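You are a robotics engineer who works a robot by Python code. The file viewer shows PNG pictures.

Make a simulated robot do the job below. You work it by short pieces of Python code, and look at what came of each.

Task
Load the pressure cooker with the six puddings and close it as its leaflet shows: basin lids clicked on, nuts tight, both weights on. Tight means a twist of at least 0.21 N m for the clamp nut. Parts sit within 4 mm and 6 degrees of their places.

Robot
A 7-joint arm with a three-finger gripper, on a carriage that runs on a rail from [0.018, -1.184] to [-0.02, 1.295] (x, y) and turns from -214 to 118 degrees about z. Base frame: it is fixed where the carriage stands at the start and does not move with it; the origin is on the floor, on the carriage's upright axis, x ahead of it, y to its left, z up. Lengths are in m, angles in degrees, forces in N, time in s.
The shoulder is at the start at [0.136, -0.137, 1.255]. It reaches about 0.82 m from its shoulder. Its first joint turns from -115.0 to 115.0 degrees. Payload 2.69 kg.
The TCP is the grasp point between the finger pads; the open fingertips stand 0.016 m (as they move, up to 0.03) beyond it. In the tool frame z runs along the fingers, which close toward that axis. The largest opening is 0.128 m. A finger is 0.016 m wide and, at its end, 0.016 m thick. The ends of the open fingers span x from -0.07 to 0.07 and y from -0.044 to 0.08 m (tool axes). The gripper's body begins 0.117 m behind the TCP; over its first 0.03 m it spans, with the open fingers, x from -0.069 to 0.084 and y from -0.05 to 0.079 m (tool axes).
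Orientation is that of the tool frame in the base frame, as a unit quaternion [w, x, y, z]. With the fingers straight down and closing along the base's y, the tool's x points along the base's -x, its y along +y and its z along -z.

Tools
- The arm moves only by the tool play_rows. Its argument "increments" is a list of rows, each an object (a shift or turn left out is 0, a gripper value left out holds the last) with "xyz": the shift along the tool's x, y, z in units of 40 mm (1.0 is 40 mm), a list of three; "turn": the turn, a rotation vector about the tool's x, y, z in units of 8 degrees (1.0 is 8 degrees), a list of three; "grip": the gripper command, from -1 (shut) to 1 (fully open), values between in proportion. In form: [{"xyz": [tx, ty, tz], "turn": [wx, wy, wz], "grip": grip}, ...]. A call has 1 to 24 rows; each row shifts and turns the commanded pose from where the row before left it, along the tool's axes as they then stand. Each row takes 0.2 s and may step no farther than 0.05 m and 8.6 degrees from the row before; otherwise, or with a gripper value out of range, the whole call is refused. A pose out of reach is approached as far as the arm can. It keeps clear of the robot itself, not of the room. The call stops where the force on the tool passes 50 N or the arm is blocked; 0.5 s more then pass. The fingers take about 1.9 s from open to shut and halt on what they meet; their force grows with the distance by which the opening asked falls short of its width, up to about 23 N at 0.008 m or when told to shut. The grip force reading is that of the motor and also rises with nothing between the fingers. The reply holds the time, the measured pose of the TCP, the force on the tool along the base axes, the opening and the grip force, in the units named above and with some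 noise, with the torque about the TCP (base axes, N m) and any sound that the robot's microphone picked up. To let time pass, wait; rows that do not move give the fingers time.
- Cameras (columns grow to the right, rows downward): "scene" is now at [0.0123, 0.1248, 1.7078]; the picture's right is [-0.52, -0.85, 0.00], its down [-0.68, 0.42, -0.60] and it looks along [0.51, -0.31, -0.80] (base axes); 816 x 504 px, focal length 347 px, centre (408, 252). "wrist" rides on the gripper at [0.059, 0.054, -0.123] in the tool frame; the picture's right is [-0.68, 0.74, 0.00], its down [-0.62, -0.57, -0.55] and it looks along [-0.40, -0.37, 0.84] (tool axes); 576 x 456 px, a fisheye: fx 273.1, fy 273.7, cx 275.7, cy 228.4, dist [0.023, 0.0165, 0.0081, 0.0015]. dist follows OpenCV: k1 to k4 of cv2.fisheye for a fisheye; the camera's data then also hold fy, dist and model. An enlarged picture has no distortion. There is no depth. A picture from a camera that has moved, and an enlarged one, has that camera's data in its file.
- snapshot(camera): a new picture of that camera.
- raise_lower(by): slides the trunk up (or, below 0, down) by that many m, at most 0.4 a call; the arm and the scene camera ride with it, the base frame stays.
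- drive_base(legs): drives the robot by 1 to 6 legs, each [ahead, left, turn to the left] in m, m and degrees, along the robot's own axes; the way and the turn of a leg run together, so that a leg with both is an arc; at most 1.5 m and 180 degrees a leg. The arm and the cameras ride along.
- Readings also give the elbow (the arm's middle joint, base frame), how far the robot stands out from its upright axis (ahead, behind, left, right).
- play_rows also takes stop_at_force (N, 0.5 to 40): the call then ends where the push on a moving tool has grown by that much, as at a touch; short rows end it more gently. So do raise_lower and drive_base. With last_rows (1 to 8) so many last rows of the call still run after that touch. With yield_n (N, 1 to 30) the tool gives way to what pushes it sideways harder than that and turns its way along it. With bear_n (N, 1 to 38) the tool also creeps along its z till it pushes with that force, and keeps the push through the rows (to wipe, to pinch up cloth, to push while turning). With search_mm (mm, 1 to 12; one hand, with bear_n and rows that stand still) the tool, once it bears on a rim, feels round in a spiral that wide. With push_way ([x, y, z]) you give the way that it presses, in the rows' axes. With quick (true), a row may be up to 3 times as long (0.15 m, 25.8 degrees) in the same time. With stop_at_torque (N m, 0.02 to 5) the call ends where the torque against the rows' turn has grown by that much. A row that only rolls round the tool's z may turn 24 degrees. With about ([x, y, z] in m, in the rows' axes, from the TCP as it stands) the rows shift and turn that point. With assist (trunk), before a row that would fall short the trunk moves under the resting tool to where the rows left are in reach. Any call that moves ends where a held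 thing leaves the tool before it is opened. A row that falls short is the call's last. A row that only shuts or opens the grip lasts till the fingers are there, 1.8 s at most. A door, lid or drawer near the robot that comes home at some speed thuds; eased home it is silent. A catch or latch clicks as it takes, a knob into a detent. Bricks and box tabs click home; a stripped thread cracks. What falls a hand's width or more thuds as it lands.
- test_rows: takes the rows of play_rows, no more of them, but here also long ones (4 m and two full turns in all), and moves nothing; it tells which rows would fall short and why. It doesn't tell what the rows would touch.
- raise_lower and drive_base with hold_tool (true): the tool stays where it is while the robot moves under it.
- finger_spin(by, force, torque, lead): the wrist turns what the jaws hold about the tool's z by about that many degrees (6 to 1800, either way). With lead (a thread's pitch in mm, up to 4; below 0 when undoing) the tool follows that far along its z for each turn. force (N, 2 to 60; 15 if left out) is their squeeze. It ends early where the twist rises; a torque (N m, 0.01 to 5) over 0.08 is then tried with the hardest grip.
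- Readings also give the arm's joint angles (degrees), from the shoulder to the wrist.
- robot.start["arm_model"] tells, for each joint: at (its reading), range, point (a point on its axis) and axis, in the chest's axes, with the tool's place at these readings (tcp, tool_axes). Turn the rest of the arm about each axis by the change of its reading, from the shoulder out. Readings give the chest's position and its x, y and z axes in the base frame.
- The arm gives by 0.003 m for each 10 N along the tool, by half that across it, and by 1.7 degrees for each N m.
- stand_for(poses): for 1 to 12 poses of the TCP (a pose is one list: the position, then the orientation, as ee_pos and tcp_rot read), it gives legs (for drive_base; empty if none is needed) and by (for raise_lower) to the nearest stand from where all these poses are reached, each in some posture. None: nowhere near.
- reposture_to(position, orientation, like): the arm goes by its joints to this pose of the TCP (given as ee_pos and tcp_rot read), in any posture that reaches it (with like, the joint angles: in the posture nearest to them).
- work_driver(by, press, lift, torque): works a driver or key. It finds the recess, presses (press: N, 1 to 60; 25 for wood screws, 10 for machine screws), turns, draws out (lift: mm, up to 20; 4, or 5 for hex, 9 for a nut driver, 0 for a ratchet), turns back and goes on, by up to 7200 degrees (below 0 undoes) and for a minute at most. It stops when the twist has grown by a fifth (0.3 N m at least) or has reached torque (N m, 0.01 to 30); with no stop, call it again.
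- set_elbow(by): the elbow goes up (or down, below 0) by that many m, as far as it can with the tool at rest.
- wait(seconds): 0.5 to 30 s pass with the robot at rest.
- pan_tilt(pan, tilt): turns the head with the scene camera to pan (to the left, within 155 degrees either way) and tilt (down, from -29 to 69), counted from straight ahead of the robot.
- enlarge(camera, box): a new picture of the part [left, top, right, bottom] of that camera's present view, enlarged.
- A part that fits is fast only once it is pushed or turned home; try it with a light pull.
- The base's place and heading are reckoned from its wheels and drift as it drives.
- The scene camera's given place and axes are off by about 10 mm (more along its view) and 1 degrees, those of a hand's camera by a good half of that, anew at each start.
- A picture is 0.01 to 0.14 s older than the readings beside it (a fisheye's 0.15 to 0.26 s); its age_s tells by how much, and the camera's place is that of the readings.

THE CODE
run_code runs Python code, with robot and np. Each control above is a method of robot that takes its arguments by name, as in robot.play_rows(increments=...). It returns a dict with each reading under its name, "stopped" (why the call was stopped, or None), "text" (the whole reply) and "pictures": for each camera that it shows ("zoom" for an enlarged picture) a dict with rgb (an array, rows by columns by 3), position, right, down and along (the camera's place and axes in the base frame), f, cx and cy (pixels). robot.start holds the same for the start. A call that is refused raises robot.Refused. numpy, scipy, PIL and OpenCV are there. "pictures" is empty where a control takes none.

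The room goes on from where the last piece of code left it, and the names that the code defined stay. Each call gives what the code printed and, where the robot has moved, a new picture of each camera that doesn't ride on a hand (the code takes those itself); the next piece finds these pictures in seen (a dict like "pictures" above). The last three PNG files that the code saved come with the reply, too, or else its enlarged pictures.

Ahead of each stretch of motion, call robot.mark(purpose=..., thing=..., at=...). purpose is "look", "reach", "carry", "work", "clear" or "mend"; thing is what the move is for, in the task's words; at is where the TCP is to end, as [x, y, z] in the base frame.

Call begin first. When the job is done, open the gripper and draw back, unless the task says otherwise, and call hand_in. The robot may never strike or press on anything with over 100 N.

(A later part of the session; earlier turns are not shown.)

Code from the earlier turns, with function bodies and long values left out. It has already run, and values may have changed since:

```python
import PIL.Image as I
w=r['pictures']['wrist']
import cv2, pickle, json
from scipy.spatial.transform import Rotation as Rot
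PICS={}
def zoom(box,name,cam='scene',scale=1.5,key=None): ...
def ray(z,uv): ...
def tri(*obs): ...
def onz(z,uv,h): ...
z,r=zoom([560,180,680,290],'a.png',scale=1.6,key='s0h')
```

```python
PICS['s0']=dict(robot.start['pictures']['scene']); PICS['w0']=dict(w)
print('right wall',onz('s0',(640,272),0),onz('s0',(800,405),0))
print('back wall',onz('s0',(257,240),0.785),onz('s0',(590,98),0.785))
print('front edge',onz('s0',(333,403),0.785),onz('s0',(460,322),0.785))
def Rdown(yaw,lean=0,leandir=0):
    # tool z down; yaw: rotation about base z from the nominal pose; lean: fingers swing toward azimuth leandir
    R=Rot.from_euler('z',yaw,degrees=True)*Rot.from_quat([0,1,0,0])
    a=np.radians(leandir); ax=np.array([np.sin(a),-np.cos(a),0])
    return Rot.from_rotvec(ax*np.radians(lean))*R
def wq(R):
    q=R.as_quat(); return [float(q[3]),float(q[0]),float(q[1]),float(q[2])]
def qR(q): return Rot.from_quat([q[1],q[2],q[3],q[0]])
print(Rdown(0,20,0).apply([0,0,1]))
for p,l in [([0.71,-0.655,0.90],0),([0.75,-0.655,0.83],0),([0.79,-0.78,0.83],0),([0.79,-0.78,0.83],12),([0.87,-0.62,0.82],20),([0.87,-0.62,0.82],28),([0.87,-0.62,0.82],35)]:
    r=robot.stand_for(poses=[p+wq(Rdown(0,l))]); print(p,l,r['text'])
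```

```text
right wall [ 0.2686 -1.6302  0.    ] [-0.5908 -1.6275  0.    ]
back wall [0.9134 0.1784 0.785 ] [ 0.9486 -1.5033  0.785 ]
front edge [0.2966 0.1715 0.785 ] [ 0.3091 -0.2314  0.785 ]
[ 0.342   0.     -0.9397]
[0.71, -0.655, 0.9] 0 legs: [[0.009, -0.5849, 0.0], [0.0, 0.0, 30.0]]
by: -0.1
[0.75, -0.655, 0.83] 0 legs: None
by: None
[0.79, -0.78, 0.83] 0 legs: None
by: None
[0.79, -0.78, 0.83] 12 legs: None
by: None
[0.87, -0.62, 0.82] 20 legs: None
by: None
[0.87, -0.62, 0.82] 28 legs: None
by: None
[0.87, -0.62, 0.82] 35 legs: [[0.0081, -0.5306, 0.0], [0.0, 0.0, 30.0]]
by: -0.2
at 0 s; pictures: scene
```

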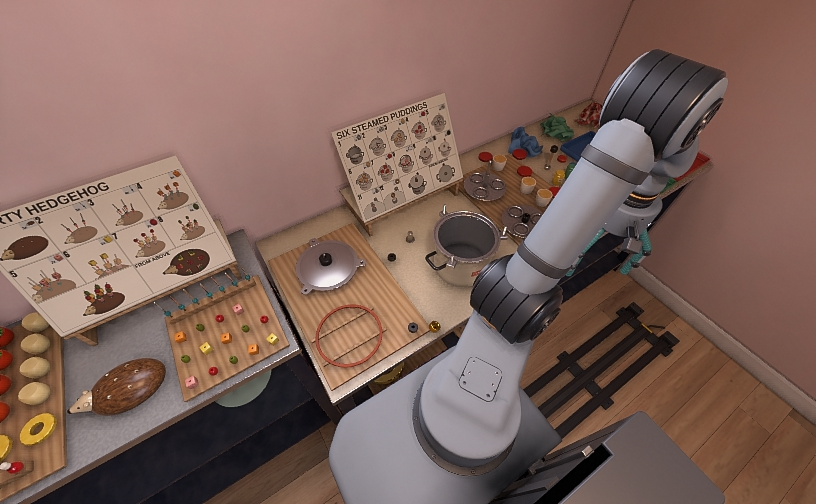

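```python
def show(r):
    print({k:(np.round(r[k],4).tolist() if not isinstance(r[k],str) and r[k] is not None else r[k]) for k in ['stopped','t','ee_pos','tcp_rot','ft_force','ft_torque','grip_width','gripper_force','joint angles','robot x, y, heading','chest position'] if k in r})
robot.mark(purpose='reach',thing='lower rack',at=[0.192,-1.165,1.098])
r=robot.drive_base(legs=[[0.0107,-0.70,0]])
print(r['text'])
r=robot.pan_tilt(pan=-3,tilt=56)
print(r['text']); LAST=r
```

```text
t: 4.0
ee_pos: [0.1895, -1.1578, 1.0988]
tcp_rot: [0.0, 0.001, 1.0, -0.001]
ft_force: [-0.3, -0.9, 0.1]
ft_torque: [-0.05, 0.01, 0.0]
grip_width: 0.1281
gripper_force: 0.1
joint angles: [60.9, 21.5, 23.4, 113.4, -13.2, 50.3, -95.6]
elbow: [0.165, -0.9741, 1.5254]
trunk travel left (down, up): [-0.892, 0.098]
robot x, y, heading: [0.0107, -0.6913, 0.1]
stands out: [0.261, 0.219, 2.201, 0.703]
chest position: [0.0104, -0.6925, 1.2756]
chest axes: [[1.0, -0.0031, -0.0002], [0.0031, 1.0, -0.0008], [0.0002, 0.0008, 1.0]]
head pan, tilt: [-31.3, 53.2]
t: 5.3
ee_pos: [0.1902, -1.16, 1.0987]
tcp_rot: [0.0, 0.001, 1.0, -0.001]
ft_force: [0.3, 0.3, -0.6]
ft_torque: [0.01, -0.01, 0.01]
grip_width: 0.1281
gripper_force: 0.1
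joint angles: [60.9, 21.5, 23.4, 113.4, -13.2, 50.3, -95.6]
elbow: [0.165, -0.9741, 1.5254]
trunk travel left (down, up): [-0.892, 0.098]
robot x, y, heading: [0.0107, -0.6918, 0.1]
stands out: [0.261, 0.219, 2.201, 0.703]
chest position: [0.01, -0.6932, 1.274]
chest axes: [[1.0, -0.0031, 0.0], [0.0031, 1.0, 0.0], [0.0, 0.0, 1.0]]
head pan, tilt: [-3.1, 55.9]
at 5 s; pictures: scene
```

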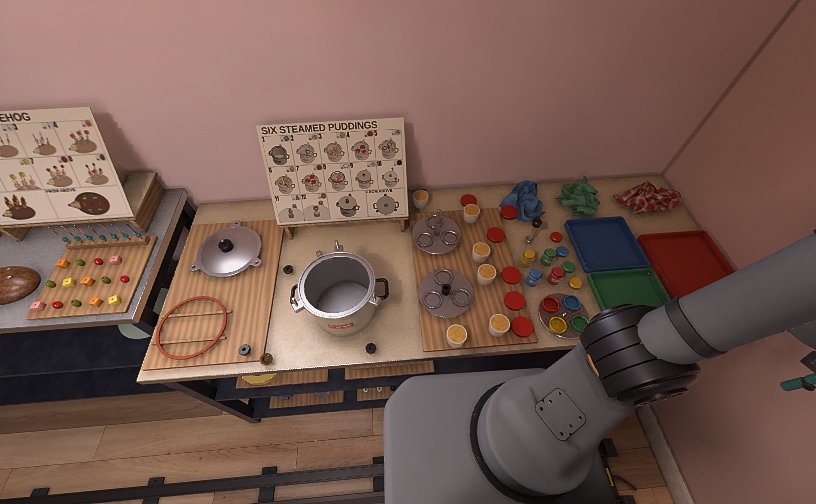

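```python
PICS['s1']=dict(seen['scene'])
print({k:v for k,v in PICS['s1'].items() if k!='rgb'})
z,r=zoom([395,180,535,266],'a.png',scale=1.6,key='s1a')
z,r=zoom([405,255,555,352],'b.png',scale=1.6,key='s1b')
z,r=zoom([275,235,405,345],'c.png',scale=1.6,key='s1c')
```

```text
{'position': array([ 0.0324, -0.5291,  1.7038]), 'right': array([-0.0563, -0.9984,  0.    ]), 'down': array([-0.827 ,  0.0466, -0.5602]), 'along': array([ 0.5593, -0.0316, -0.8284]), 'f': 347.4, 'cx': 408.0, 'cy': 252.0, 'age_s': 0.109}
at 5 s; pictures: a.png, b.png, c.png
```

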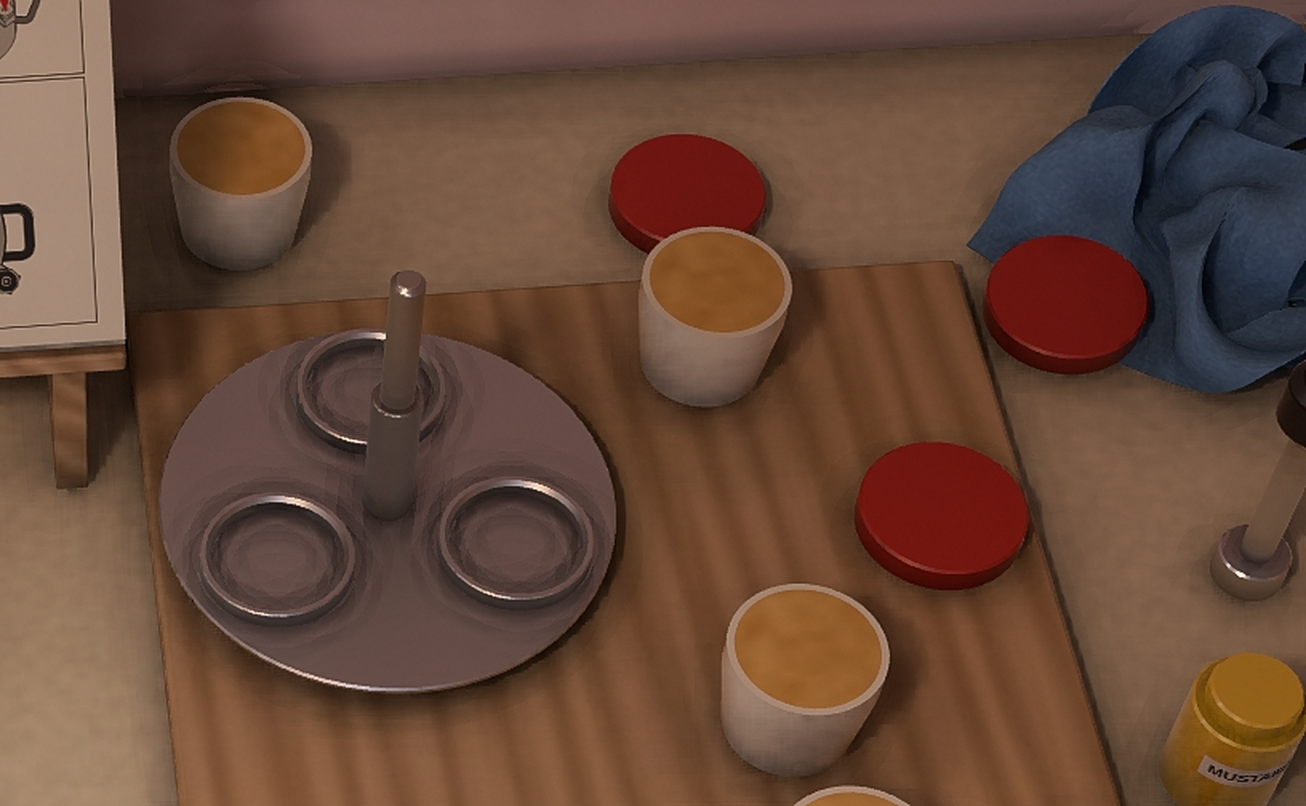

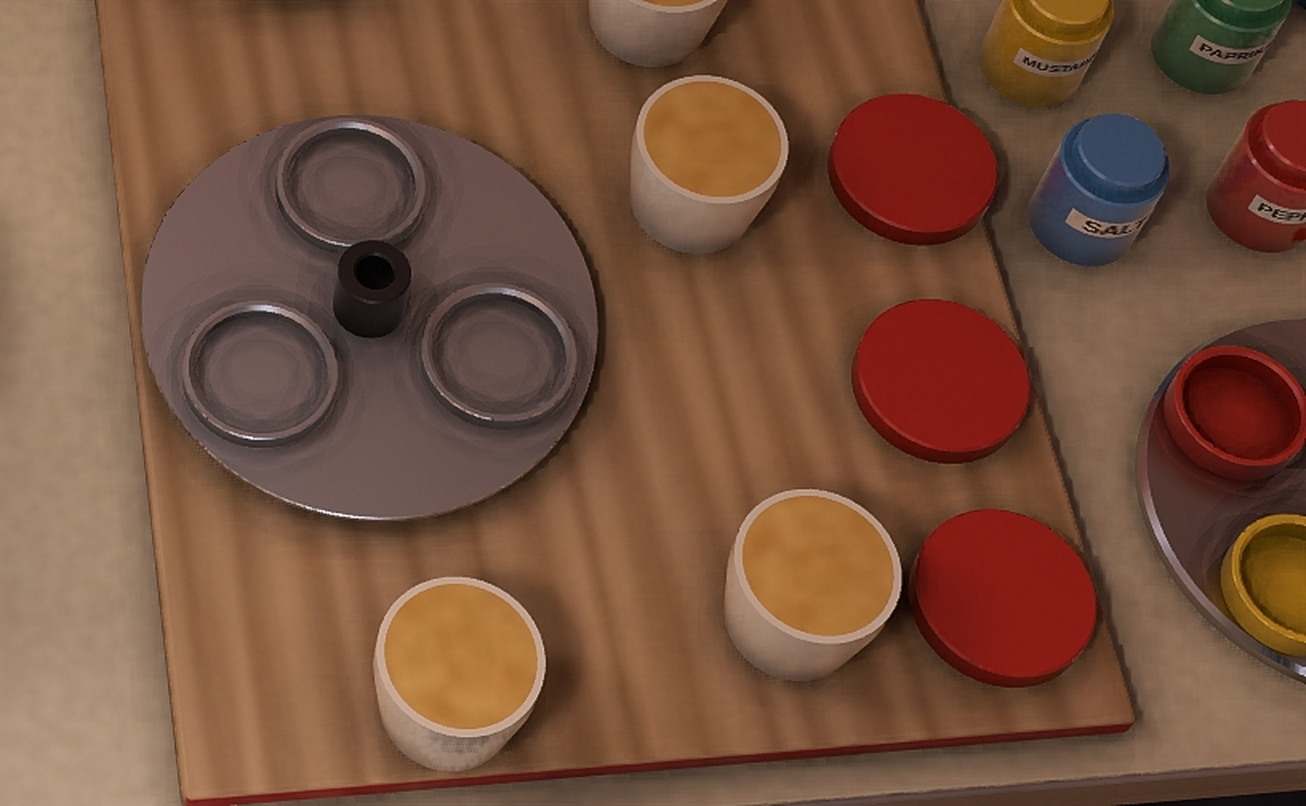

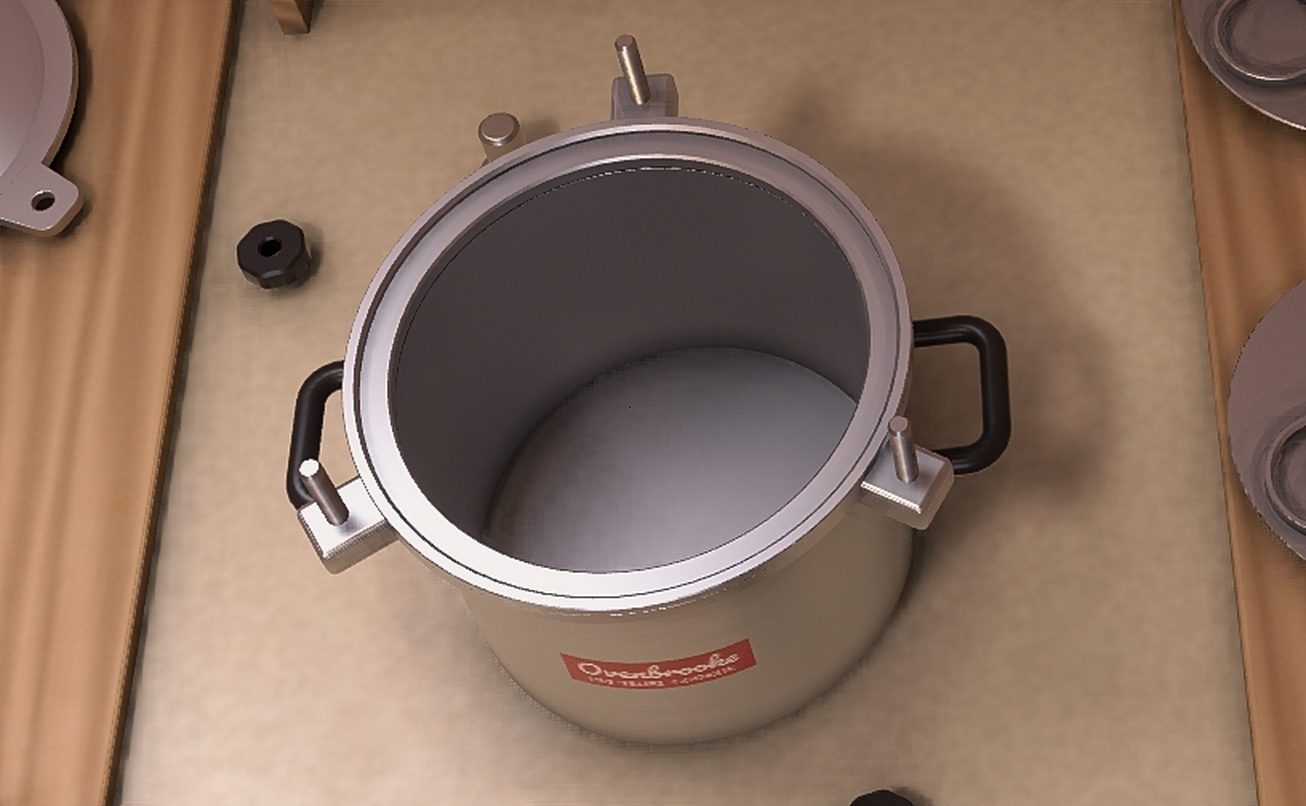

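```python
z,r=zoom([255,115,415,230],'a.png',scale=1.6,key='s1d')
z,r=zoom([140,210,300,375],'b.png',scale=1.6,key='s1e')
r=robot.snapshot(camera='wrist'); PICS['w1']=dict(r['pictures']['wrist']); print(r.keys())
I.fromarray(PICS['w1']['rgb']).resize((1152,912),I.LANCZOS).save('c.png')
```

```text
dict_keys(['stopped', 'text', 'taken', 'pictures'])
at 5 s; pictures: a.png, b.png, c.png
```

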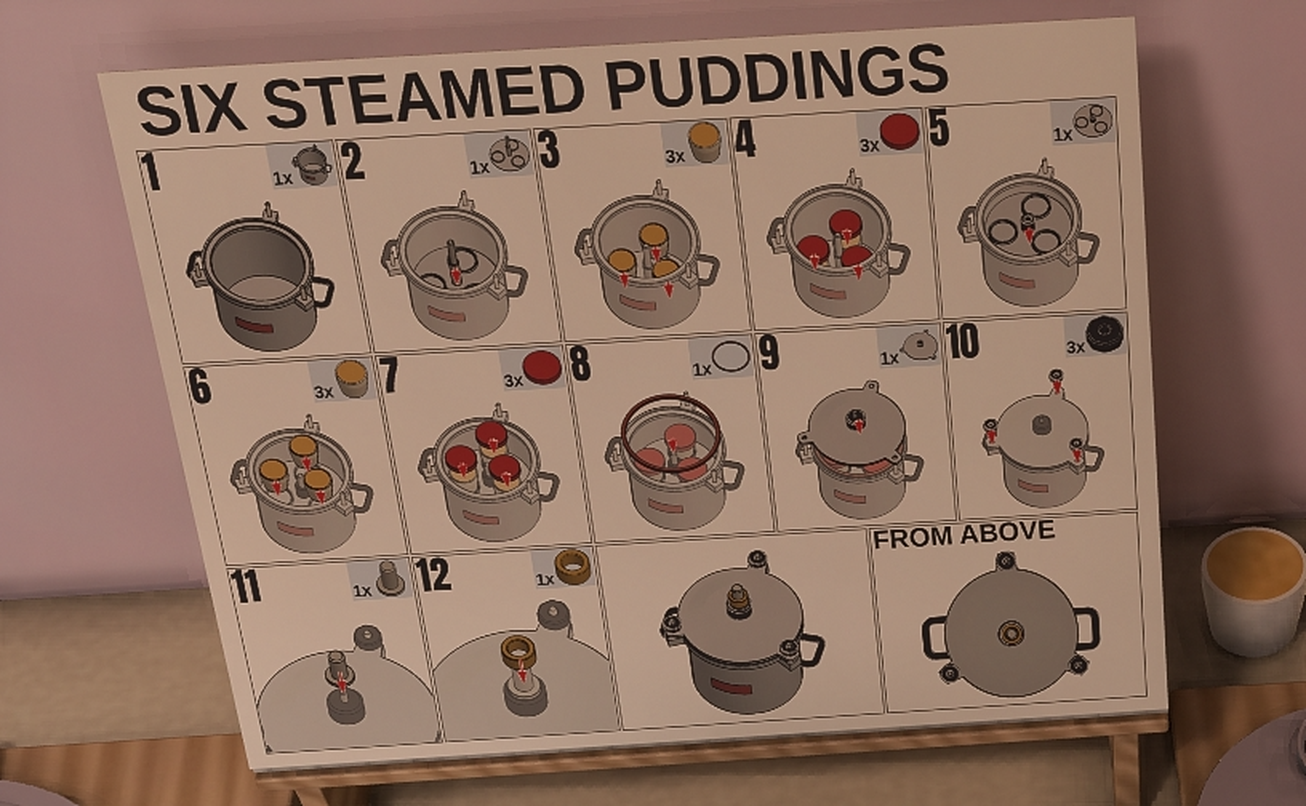

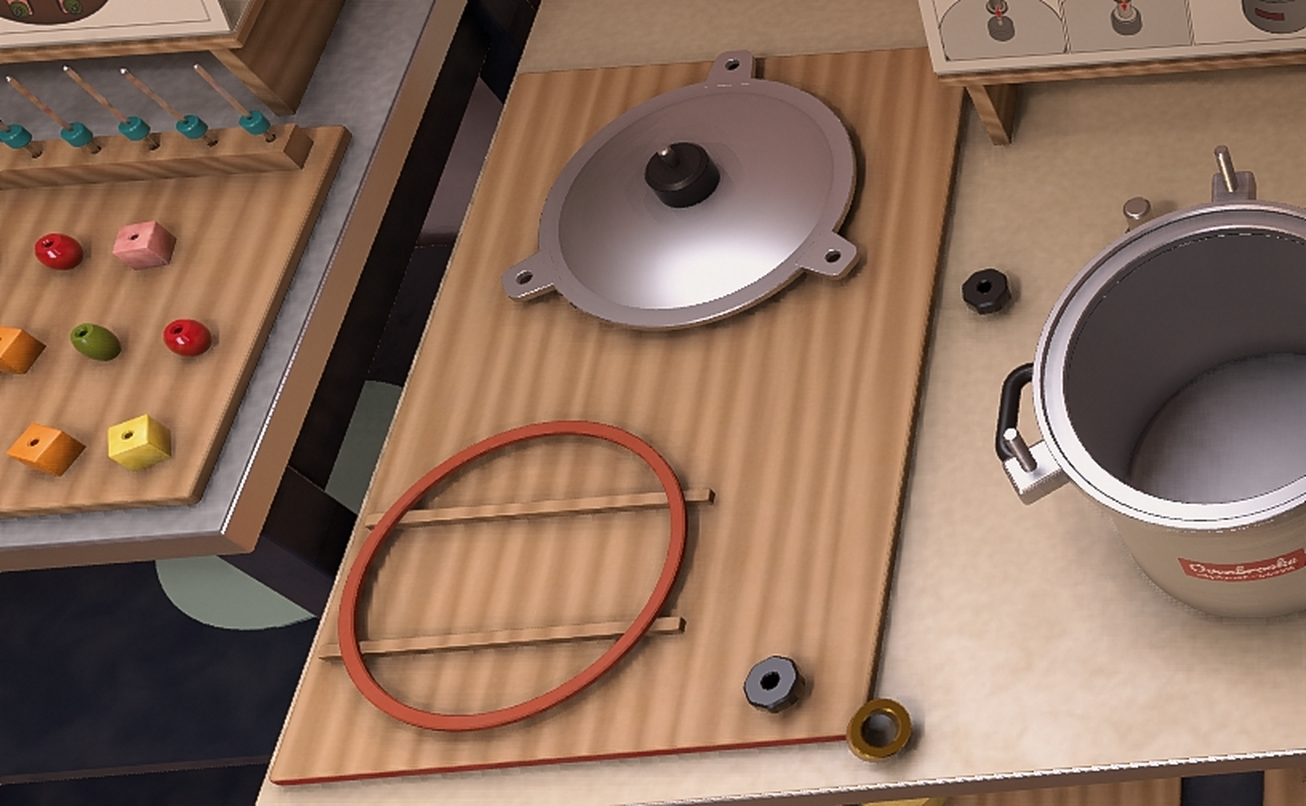

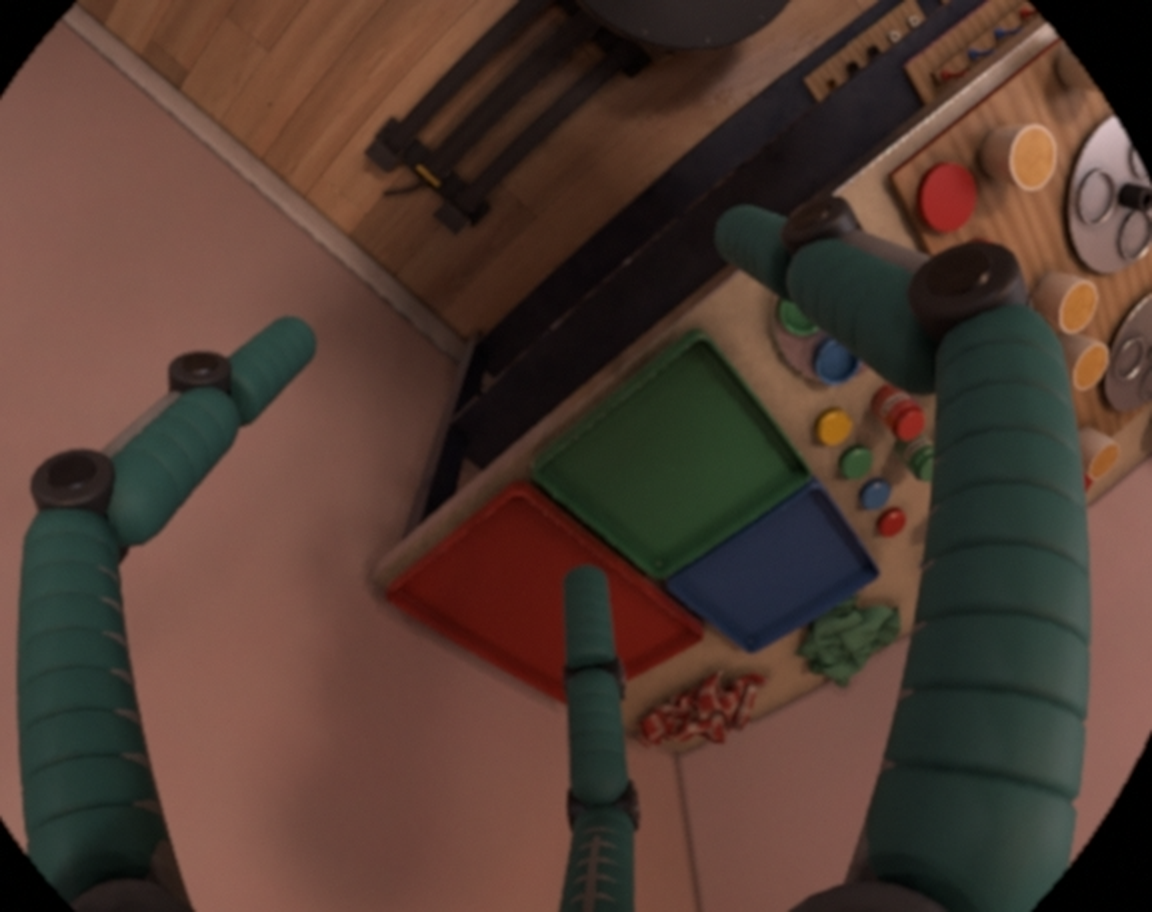

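```python
src=r'''
import numpy as np, cv2
from scipy.spatial.transform import Rotation as Rot
from scipy.optimize import least_squares
from scipy import ndimage as ndi
from scipy.sparse import lil_matrix
CAL={'scene':np.zeros(6),'wrist':np.zeros(6)}
STAND={}      # stand id -> (dx,dy,dyaw) about the base position
GRP={}        # pose group -> 6 noise
STANDPOS={}
def campose(z,cal=None,stand=None,grp=None):
    if isinstance(z,str): z=PICS[z]
    cal=CAL if cal is None else cal; stand=STAND if stand is None else stand; grp=GRP if grp is None else grp
    if 'R0' not in z:
        M=np.array([z['right'],z['down'],z['along']],float).T
        U,_,Vt=np.linalg.svd(M); z['R0']=U@Vt
    R=z['R0']; p=np.array(z['position'],float)
    c=cal[z['cam']]
    p=p+R@c[3:]; R=R@Rot.from_rotvec(c[:3]).as_matrix()
    g=grp.get(z.get('grp'))
    if g is not None:
        p=p+g[3:]; R=Rot.from_rotvec(g[:3]).as_matrix()@R
    s=stand.get(z.get('stand'))
    if s is not None:
        b=STANDPOS[z['stand']]; Q=Rot.from_rotvec([0,0,s[2]]).as_matrix()
        p=Q@(p-b)+b+np.array([s[0],s[1],0]); R=Q@R
    return p,R
def norm_xy(z,uv):
    uv=np.atleast_2d(np.array(uv,float)); s=z.get('scale',1)
    u=(uv[:,0]+0.5)/s; v=(uv[:,1]+0.5)/s
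    if z.get('model')=='fisheye':
        K=np.array([[z['f'],0,z['cx']],[0,z['fy'],z['cy']],[0,0,1.]])
        p=cv2.fisheye.undistortPoints(np.stack([u,v],1)[None],K,np.array(z['dist'],float))[0]
        x,y=p[:,0],p[:,1]
    else:
        x=(u-z['cx'])/z['f']; y=(v-z['cy'])/z['f']
    d=np.stack([x,y,np.ones_like(x)],1)
    return d/np.linalg.norm(d,axis=1)[:,None]
def projc(z,Q):
    s=z.get('scale',1)
    if z.get('model')=='fisheye':
        rr=np.hypot(Q[:,0],Q[:,1])+1e-12; th=np.arctan2(rr,Q[:,2]); k=z['dist']
        td=th*(1+k[0]*th**2+k[1]*th**4+k[2]*th**6+k[3]*th**8)
        u=z['f']*td*Q[:,0]/rr+z['cx']; v=z['fy']*td*Q[:,1]/rr+z['cy']
    else:
        u=z['f']*Q[:,0]/Q[:,2]+z['cx']; v=z['f']*Q[:,1]/Q[:,2]+z['cy']
    return np.stack([u*s-0.5,v*s-0.5],1)
def proj(z,P):
    if isinstance(z,str): z=PICS[z]
    p,R=campose(z); return projc(z,(np.atleast_2d(P)-p)@R)
def ray(z,uv):
    if isinstance(z,str): z=PICS[z]
    p,R=campose(z); return p,R@norm_xy(z,uv)[0]
def onz(z,uv,h):
    if isinstance(z,str): z=PICS[z]
    p,R=campose(z); d=norm_xy(z,uv)@R.T
    P=p+d*((h-p[2])/d[:,2])[:,None]
    return P[0] if np.ndim(uv)==1 else P
def img(z):
    if isinstance(z,str): z=PICS[z]
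    if 'big' not in z:
        s=z.get('scale',1); a=z['rgb']
        z['big']=a if s==1 else cv2.resize(a,None,fx=s,fy=s,interpolation=cv2.INTER_CUBIC)
    return z['big']
def circ(c,r,a0=0,a1=360,n=90):
    a=np.radians(np.linspace(a0,a1,n,endpoint=(a1-a0)<360))
    return np.stack([c[0]+r*np.cos(a),c[1]+r*np.sin(a),np.full(n,c[2])],1)
def fitcirc(P,r=None):
    def f(x): return np.hypot(P[:,0]-x[0],P[:,1]-x[1])-(x[2] if r is None else r)
    c=P[:,:2].mean(0); x0=[c[0],c[1],np.hypot(P[:,0]-c[0],P[:,1]-c[1]).mean()]
    s=least_squares(f,x0,loss='cauchy',f_scale=0.0002,x_scale=0.01); x=s.x
    if r is not None: x[2]=r
    return x,f(x)
def chan(z,kind):
    a=img(z).astype(float)
    if kind=='gray': return a.mean(2)
    if kind=='red': return 255*(a[...,0]-a[...,1])/(a.sum(2)+20)
    if kind=='orange': return 255*(a[...,0]-a[...,2])/(a.sum(2)+20)
    if kind=='b': return a[...,2]
    if kind=='r': return a[...,0]
def edges(z,c,r,kind='gray',pol=-1,w=0.003,a0=0,a1=360,n=120,it=3,fixr=False,sig=1.0,tol=0.0005,ridge=False):
    """edge points of a level circle; pol -1: value falls outward, +1 rises, 0 either"""
    if isinstance(z,str): z=PICS[z]
    G=ndi.gaussian_filter(chan(z,kind),sig); a=img(z).astype(float)
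    teal=ndi.binary_dilation((a[...,1]>a[...,0]*1.12+2),iterations=5)
    c=np.array(c,float); r0=r
    for k in range(it):
        offs=np.linspace(-w,w,61)
        UV=np.stack([proj(z,circ(c,r+o,a0,a1,n)) for o in offs],1)
        ok=(UV[...,0].min(1)>1)&(UV[...,0].max(1)<G.shape[1]-2)&(UV[...,1].min(1)>1)&(UV[...,1].max(1)<G.shape[0]-2)
        UV=UV[ok]
        V=ndi.map_coordinates(G,[UV[...,1],UV[...,0]],order=3)
        T=ndi.map_coordinates(teal.astype(float),[UV[...,1],UV[...,0]],order=0)
        D=V if ridge else np.gradient(V,axis=1)
        D=np.abs(D) if pol==0 else D*pol
        j=D[:,1:-1].argmax(1)+1; ii=np.arange(len(j))
        good=(j>1)&(j<59)&(T[ii,j]<0.5)
        den=D[ii,j-1]-2*D[ii,j]+D[ii,j+1]; dj=np.where(den<0,0.5*(D[ii,j-1]-D[ii,j+1])/np.minimum(den,-1e-9),0).clip(-1,1)
        E=(UV[ii,j]+dj[:,None]*0.5*(UV[ii,j+1]-UV[ii,j-1]))[good]
        x,res=fitcirc(onz(z,E,c[2]),r0 if fixr else None)
        c[:2]=x[:2]; r=x[2]; w=max(w*0.5,0.0008)
    E=E[np.abs(res)<tol]
    return c,r,E,float(np.median(np.abs(res)))
def overlay(z,name,curves=(),pts=(),crop=None,up=1):
    if isinstance(z,str): z=PICS[z]
    a=img(z).copy(); o=np.zeros(2)
    if crop is not None:
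        x0,y0,x1,y1=[int(v) for v in crop]; x0=max(x0,0);y0=max(y0,0); a=a[y0:y1,x0:x1].copy(); o=np.array([x0,y0])
    if up!=1: a=cv2.resize(a,None,fx=up,fy=up,interpolation=cv2.INTER_CUBIC)
    f=lambda uv:((uv-o+0.5)*up-0.5)
    for C in curves:
        for u in f(proj(z,C)):
            if np.abs(u).max()<1e4: cv2.circle(a,(int(round(u[0]*16)),int(round(u[1]*16))),16,(0,255,0),-1,cv2.LINE_AA,4)
    for E in pts:
        for u in f(np.atleast_2d(E)): cv2.circle(a,(int(round(u[0]*16)),int(round(u[1]*16))),16,(0,255,255),-1,cv2.LINE_AA,4)
    if name: cv2.imwrite(name,a[...,::-1])
    return a
PTS={}   # name -> list of (pic, uv, sigma_px)
CIR={}   # name -> list of (pic, E)
X={}     # name -> xyz or xyzr
def ba(extra=None,fixstand=1,verbose=True):
    pics=set(k for v in PTS.values() for k,*_ in v)|set(k for v in CIR.values() for k,*_ in v)
    grps=sorted(set(PICS[k]['grp'] for k in pics)); stands=sorted(set(PICS[k]['stand'] for k in pics)-{fixstand})
    idx={};x0=[]
    def add(k,v):
        idx[k]=slice(len(x0),len(x0)+len(v)); x0.extend(v)
    for c in CAL: add(('cal',c),CAL[c])
    for s in stands: add(('st',s),STAND.get(s,np.zeros(3)))
    for g in grps: add(('g',g),GRP.get(g,np.zeros(6)))
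    names=list(PTS)+list(CIR)
    for n in names:
        if n not in X: X[n]=tri(*[(k,uv) for k,uv,*_ in PTS[n]])[0]
        add(('x',n),X[n])
    D={}
    for n,v in PTS.items():
        for i,(k,uv,*_) in enumerate(v): D[n,i]=norm_xy(PICS[k],uv)[0]
    for n,v in CIR.items():
        for i,(k,E,*_) in enumerate(v): D[n,i]=norm_xy(PICS[k],E[np.linspace(0,len(E)-1,min(len(E),24)).astype(int)])
    def res(x,rep=None):
        cal={c:x[idx['cal',c]] for c in CAL}; st={s:x[idx['st',s]] for s in stands}; gr={g:x[idx['g',g]] for g in grps}
        out=[cal['scene']/np.array([.015,.015,.015,.008,.008,.015]),cal['wrist']/np.array([.009,.009,.009,.005,.005,.008])]
        for s in stands: out.append(st[s]/np.array([.003,.008,.004]))
        for g in grps: out.append(gr[g]/np.array(GSIG))
        CP={k:campose(PICS[k],cal,st,gr) for k in pics}
        XX={n:x[idx['x',n]] for n in names}
        for n,v in PTS.items():
            for i,(k,uv,*sg) in enumerate(v):
                p,R=CP[k]; q=(XX[n]-p)@R; d=D[n,i]; dist=np.linalg.norm(q)
                z=PICS[k]; s=np.hypot((sg[0] if sg else 1.5)/(z['f']*z.get('scale',1))*dist,0.0002)
                e=(q-d*(q@d)); out.append(e/s)
                if rep is not None: rep.append((n,k,np.linalg.norm(e)*1000))
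        for n,v in CIR.items():
            c=XX[n]
            for i,(k,E,*sg) in enumerate(v):
                p,R=CP[k]; d=D[n,i]@R.T; P=p+d*((c[2]-p[2])/d[:,2])[:,None]
                e=np.hypot(P[:,0]-c[0],P[:,1]-c[1])-c[3]; out.append(e/(sg[0] if sg else 0.0007))
                if rep is not None: rep.append((n,k,np.sqrt((e**2).mean())*1000))
        if extra: out.append(np.atleast_1d(extra(XX,cal)))
        return np.concatenate(out)
    s=least_squares(res,np.array(x0),x_scale=0.001,max_nfev=12,method='lm' if False else 'trf'); x=s.x
    for c in CAL: CAL[c]=x[idx['cal',c]].copy()
    for t in stands: STAND[t]=x[idx['st',t]].copy()
    for g in grps: GRP[g]=x[idx['g',g]].copy()
    for n in names: X[n]=x[idx['x',n]].copy()
    sd=np.sqrt(np.diag(np.linalg.pinv(s.jac.T@s.jac)))
    if verbose:
        print('cost',s.cost,len(s.fun))
        for c in CAL: print(c,np.degrees(CAL[c][:3]).round(2),(CAL[c][3:]*1000).round(1),'sd',np.degrees(sd[idx['cal',c]][:3]).round(2),(sd[idx['cal',c]][3:]*1000).round(1))
        for t in stands: print('stand',t,STAND[t])
        rep=[];res(x,rep)
        for n in names: print(n,X[n],'sd',(sd[idx['x',n]]*1000).round(1),' '.join('%s:%.1f'%(k,e) for m,k,e in rep if m==n))
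        print('grp',{g:(np.degrees(GRP[g][:3]).round(2).tolist(),(GRP[g][3:]*1000).round(1).tolist()) for g in grps})
GSIG=[.0012,.0012,.0012,.0005,.0005,.0005]
'''
open('geo.py','w').write(src); exec(src)
for k,z in PICS.items():
    z['cam']='scene' if k[0]=='s' else 'wrist'; z['stand']=int(k[1]); z['grp']=k[:2]
STANDPOS[0]=np.zeros(3); STANDPOS[1]=np.array([0.0107,-0.692,0])
PTS.update({
'studB':[('s0a',(570,77)),('s1c',(625,42))],
'studL':[('s0a',(633,484)),('s1c',(309,466))],
'studR':[('s0a',(1066,250)),('s1c',(898,423)),('w0b',(375,783),3)],
'post':[('s0b',(471,155)),('s1a',(407,281)),('w0a',(909,704),2)],
'hub':[('s0b',(738,555)),('s1b',(374,270))],
'lh1':[('s0c',(307,350)),('s1e',(524,278)),('w0c',(1098,847))],
'lh2':[('s0c',(608,201)),('s1e',(833,256)),('w0c',(728,1044))],
'lh3':[('s0c',(348,88)),('s1e',(732,64)),('w0c',(898,1107))],
'vent':[('s0c',(406,158)),('s1e',(662,150)),('w0c',(1001,1032))],
'nutA':[('s0c',(884,548)),('s1e',(770,681)),('w0c',(634,728))],
'nutB':[('s0a',(142,494)),('s1c',(269,246))],
'weight':[('s0a',(291,300)),('s1c',(499,127))],
'wring':[('s0c',(1003,541)),('s1e',(880,725)),('w0c',(497,773))],
'B1':[('s1a',(241,147)),('w0a',(1022,632),3)],
'B2':[('s0b',(541,136)),('s1a',(717,280)),('w0a',(776,680))],
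'B3':[('s0b',(754,302)),('s1a',(808,648))],
'B4':[('s0b',(871,393)),('s1b',(712,138))],
'B5':[('s1b',(817,565)),('w0a',(366,418))],
'B6':[('s1b',(461,656)),('w0a',(481,293))],
'L1':[('s0b',(437,116)),('s1a',(687,187),2)],
'L2':[('s0b',(688,97)),('s1a',(1067,295))],
'L3':[('s0b',(725,222)),('s1a',(943,507))],
'L4':[('s1b',(916,162)),('w0a',(476,548))],
'L5':[('s1b',(944,375)),('w0a',(398,485))],
'L6':[('s1b',(1007,594)),('w0a',(305,425),3),('w1',(474,98.5),1)],
'cornerR':[('s1b',(1133,722)),('w0a',(222,406))],
'cornerL':[('s1b',(186,800)),('w0a',(573,120))],
'lr1':[('s0b',(401,383)),('s1a',(277,554)),('w0a',(891,499))],
'lr2':[('s0b',(524,322)),('s1a',(517,538)),('w0a',(790,552))],
'lr3':[('s0b',(374,276)),('s1a',(371,387))],
'ur1':[('s0b',(698,651)),('s1b',(261,371)),('w0a',(687,327))],
'ur3':[('s0b',(656,523)),('s1b',(351,184)),('w0a',(710,422))],
'leafBR':[('s0b',(272,275)),('s1d',(1167,709)),('w0a',(1028,574))],
})
ba()
```

```text
cost 13.178825623403075 282
scene [ 0.76 -0.11  0.63] [  1.9   6.5 -21.7] sd [0.27 0.26 0.23] [4.6 5.  8.2]
wrist [0.08 0.12 0.32] [3.2 2.9 6.5] sd [0.29 0.35 0.25] [4.1 4.1 6.9]
stand 0 [ 0.0002 -0.0041 -0.0008]
studB [ 0.5892 -0.3658  0.9646] sd [6.2 4.9 8. ] s0a:0.4 s1c:0.4
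studL [ 0.42   -0.2709  0.965 ] sd [5.5 5.5 7.6] s0a:0.1 s1c:0.1
studR [ 0.4226 -0.4656  0.9646] sd [5.4 4.3 7.6] s0a:0.3 s1c:0.3 w0b:1.1
post [ 0.7164 -0.6622  0.9224] sd [7.  4.4 8.8] s0b:0.5 s1a:0.2 w0a:0.7
hub [ 0.4987 -0.666   0.8287] sd [5.8 4.2 9. ] s0b:0.8 s1b:0.4
lh1 [0.6374 0.1071 0.8086] sd [7.5 8.5 9.8] s0c:0.3 s1e:0.7 w0c:0.9
lh2 [ 0.6409 -0.0867  0.8072] sd [7.1 6.9 9.4] s0c:0.1 s1e:0.3 w0c:0.8
lh3 [0.8073 0.0126 0.8077] sd [ 8.5  7.8 10.2] s0c:0.2 s1e:0.1 w0c:0.6
vent [0.6939 0.011  0.8594] sd [7.6 7.7 9.4] s0c:0.1 s1e:0.0 w0c:0.4
nutA [ 0.3588 -0.1056  0.8116] sd [5.8 6.8 8.7] s0c:0.1 s1e:0.2 w0c:0.7
nutB [ 0.6155 -0.1842  0.8002] sd [6.7 6.2 9.2] s0a:0.1 s1c:0.1
weight [ 0.657  -0.2826  0.8202] sd [6.9 5.6 9.1] s0a:0.2 s1c:0.3
wring [ 0.3336 -0.1648  0.7998] sd [5.7 6.4 8.6] s0c:0.3 s1e:1.0 w0c:1.8
B1 [ 0.8696 -0.623   0.8297] sd [10.1  4.9 11.5] s1a:0.1 w0a:2.1
B2 [ 0.7831 -0.7876  0.8386] sd [7.7 5.1 9.9] s0b:0.3 s1a:0.1 w0a:1.0
B3 [ 0.6204 -0.7903  0.8381] sd [6.6 4.7 9.5] s0b:0.3 s1a:0.1
B4 [ 0.5391 -0.7915  0.8381] sd [6.1 4.6 9.4] s0b:0.3 s1b:0.1
B5 [ 0.3764 -0.7941  0.8374] sd [5.5 4.4 8.8] s1b:0.0 w0a:0.0
B6 [ 0.3534 -0.6745  0.8376] sd [5.5 4.1 8.7] s1b:0.0 w0a:0.0
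L1 [ 0.872  -0.7976  0.7919] sd [ 8.6  5.6 10.7] s0b:0.3 s1a:0.2
L2 [ 0.805  -0.9306  0.7941] sd [ 8.2  6.2 10.8] s0b:0.1 s1a:0.0
L3 [ 0.7022 -0.8599  0.803 ] sd [ 7.3  5.4 10.2] s0b:0.6 s1a:0.2
L4 [ 0.5438 -0.8743  0.8041] sd [6.3 5.1 9.5] s1b:0.0 w0a:0.0
L5 [ 0.4582 -0.8643  0.8024] sd [5.9 4.9 9.3] s1b:0.1 w0a:0.5
L6 [ 0.3775 -0.8669  0.7991] sd [5.9 4.5 8.6] s1b:0.1 w0a:1.1 w1:0.4
cornerR [ 0.3338 -0.9     0.7913] sd [5.6 4.9 9.2] s1b:0.2 w0a:0.5
cornerL [ 0.3302 -0.5859  0.7867] sd [5.6 4.2 9.3] s1b:0.2 w0a:0.4
lr1 [ 0.6919 -0.6208  0.8106] sd [6.9 4.5 9.5] s0b:0.4 s1a:0.2 w0a:0.5
lr2 [ 0.6931 -0.7054  0.8109] sd [7.  4.6 9.6] s0b:0.3 s1a:0.1 w0a:0.8
lr3 [ 0.7653 -0.6618  0.8103] sd [7.5 4.7 9.8] s0b:0.3 s1a:0.1
ur1 [ 0.4736 -0.6247  0.8074] sd [5.7 4.2 9. ] s0b:0.1 s1b:0.1 w0a:0.2
ur3 [ 0.5468 -0.6652  0.8083] sd [6.1 4.3 9.2] s0b:0.3 s1b:0.5 w0a:1.1
leafBR [ 0.7484 -0.5718  0.8633] sd [7.3 4.6 9.2] s0b:0.5 s1d:0.7 w0a:1.7
grp {'s0': ([-0.03, 0.01, -0.01], [-0.0, -0.0, -0.0]), 's1': ([0.03, 0.0, 0.0], [-0.0, 0.0, 0.0]), 'w0': ([0.01, 0.0, -0.0], [0.0, 0.0, -0.0]), 'w1': ([-0.0, -0.0, -0.0], [0.0, -0.0, 0.0])}
at 5 s; pictures: none, as the robot has not moved
```

```python
def addc(name,obs,c,r,**kw):
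    CIR[name]=[];
    for o in obs:
        k=o[0] if isinstance(o,tuple) else o; kk=dict(kw); 
        if isinstance(o,tuple): kk.update(o[1])
        cc,rr,E,m=edges(k,c,r,**kk); CIR[name].append((k,E)); print(name,k,cc,round(rr,4),len(E),round(m*1000,2))
    X[name]=np.array([*cc,rr])
pc=(X['studB']+X['studL']+X['studR'])/3; print(pc,[np.linalg.norm(X[s]-pc) for s in ['studB','studL','studR']],[np.degrees(np.arctan2(*(X[s]-pc)[1::-1])) for s in ['studB','studL','studR']])
print('stud base',tri(('s0a',(566,150)),('s1c',(642,100))),tri(('s0a',(626,550)),('s1c',(338,520))),tri(('s0a',(1047,318)),('s1c',(908,477))))
for k,uv in [('s1c',(388,400)),('s1c',(869,340)),('s1c',(600,572)),('s1c',(343,390)),('s1c',(913,320)),('s1c',(357,395)),('s1c',(372,395))]:
    P=onz(k,uv,0.94); print(uv,P,np.linalg.norm((P-pc)[:2]))
for n,k in [('B2','s1a'),('B3','s1a'),('B4','s1b'),('B5','s1b'),('B6','s1b')]:
    c,r,E,m=edges(k,X[n],0.0235,'orange',-1,w=0.002); print(n,c,r,len(E),m)
    c,r,E,m=edges(k,X[n],0.026,'b',-1,w=0.002,a0=-90,a1=90); print(n,c,r,len(E),m)
for n,k in [('L3','s1a'),('L4','s1b'),('L5','s1b')]:
    c,r,E,m=edges(k,X[n],0.028,'red',-1,w=0.003,a0=-100,a1=80); print(n,c,r,len(E),m)
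lc=(X['lr1']+X['lr2']+X['lr3'])/3; print(lc,[np.linalg.norm(X[s]-lc) for s in ['lr1','lr2','lr3']],[np.degrees(np.arctan2(*(X[s]-lc)[1::-1])) for s in ['lr1','lr2','lr3']])
for k,uv in [('s1a',(161,500)),('s1a',(617,520)),('s1a',(400,690))]:
    P=onz(k,uv,0.805); print(uv,P,np.linalg.norm((P-lc)[:2]))
zoom([410,205,470,260],'a.png',scale=1.6,key='s1f')
zoom([415,262,480,322],'b.png',scale=1.6,key='s1g')
zoom([470,300,540,345],'c.png',scale=1.6,key='s1h')
for k in ['s1f','s1g','s1h']: PICS[k].update(stand=1,grp='s1')
```

```text
[ 0.4773 -0.3674  0.9647] [np.float64(0.11193505113675396), np.float64(0.11221462187794971), np.float64(0.11232736309424954)] [np.float64(0.8220735095714471), np.float64(120.67305390112122), np.float64(-119.12910284879446)]
stud base (array([ 0.5879, -0.3659,  0.9274]), array([0.0008, 0.0008])) (array([ 0.4182, -0.2709,  0.9287]), array([0.0001, 0.0001])) (array([ 0.4212, -0.4656,  0.9285]), array([0.0001, 0.0001]))
(388, 400) [ 0.4575 -0.2866  0.94  ] 0.08324139790922076
(869, 340) [ 0.47   -0.4534  0.94  ] 0.08625076690242794
(600, 572) [ 0.3872 -0.364   0.94  ] 0.09009608327947553
(343, 390) [ 0.4625 -0.2705  0.94  ] 0.09806112714005057
(913, 320) [ 0.477  -0.4689  0.94  ] 0.10149132269789789
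(357, 395) [ 0.4602 -0.2756  0.94  ] 0.09341819676975749
(372, 395) [ 0.4599 -0.2808  0.94  ] 0.08836373550097693
B2 [ 0.7826 -0.7872  0.8386] 0.024122945614728043 120 3.651708726501966e-05
B2 [ 0.7824 -0.7871  0.8386] 0.026791107436131792 119 4.020297174503647e-05
B3 [ 0.6203 -0.79    0.8381] 0.02414799611559793 120 3.4031471640374664e-05
B3 [ 0.6201 -0.7899  0.8381] 0.026834088063619515 120 3.386330102208429e-05
B4 [ 0.539  -0.7914  0.8381] 0.024132750880692357 120 3.42325483124236e-05
B4 [ 0.5388 -0.7913  0.8381] 0.02683025077561214 118 4.426967832545092e-05
B5 [ 0.3765 -0.7942  0.8374] 0.024178291683814808 120 3.053061583575996e-05
B5 [ 0.3764 -0.7942  0.8374] 0.026853342044134858 120 2.5982327726593174e-05
B6 [ 0.3537 -0.6743  0.8376] 0.024187470842169035 120 2.544731714146202e-05
B6 [ 0.3535 -0.6742  0.8376] 0.026890806227616488 117 3.347359683138901e-05
L3 [ 0.7018 -0.8597  0.803 ] 0.029875120289876586 117 9.34667593777156e-05
L4 [ 0.5438 -0.8737  0.8041] 0.02985057848101581 109 7.661376730663805e-05
L5 [ 0.4583 -0.864   0.8024] 0.030007937830532124 113 8.133338178154328e-05
[ 0.7168 -0.6627  0.8106] [np.float64(0.0486859604365599), np.float64(0.048822818380778676), np.float64(0.04854191259141142)] [np.float64(120.72892512456357), np.float64(-118.98215343403928), np.float64(1.0126777175553099)]
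(161, 500) [ 0.7232 -0.5823  0.805 ] 0.0806250336174465
(617, 520) [ 0.7028 -0.7429  0.805 ] 0.08143372765188543
(400, 690) [ 0.6355 -0.658   0.805 ] 0.08147934472815188
at 5 s; pictures: a.png, b.png, c.png
```

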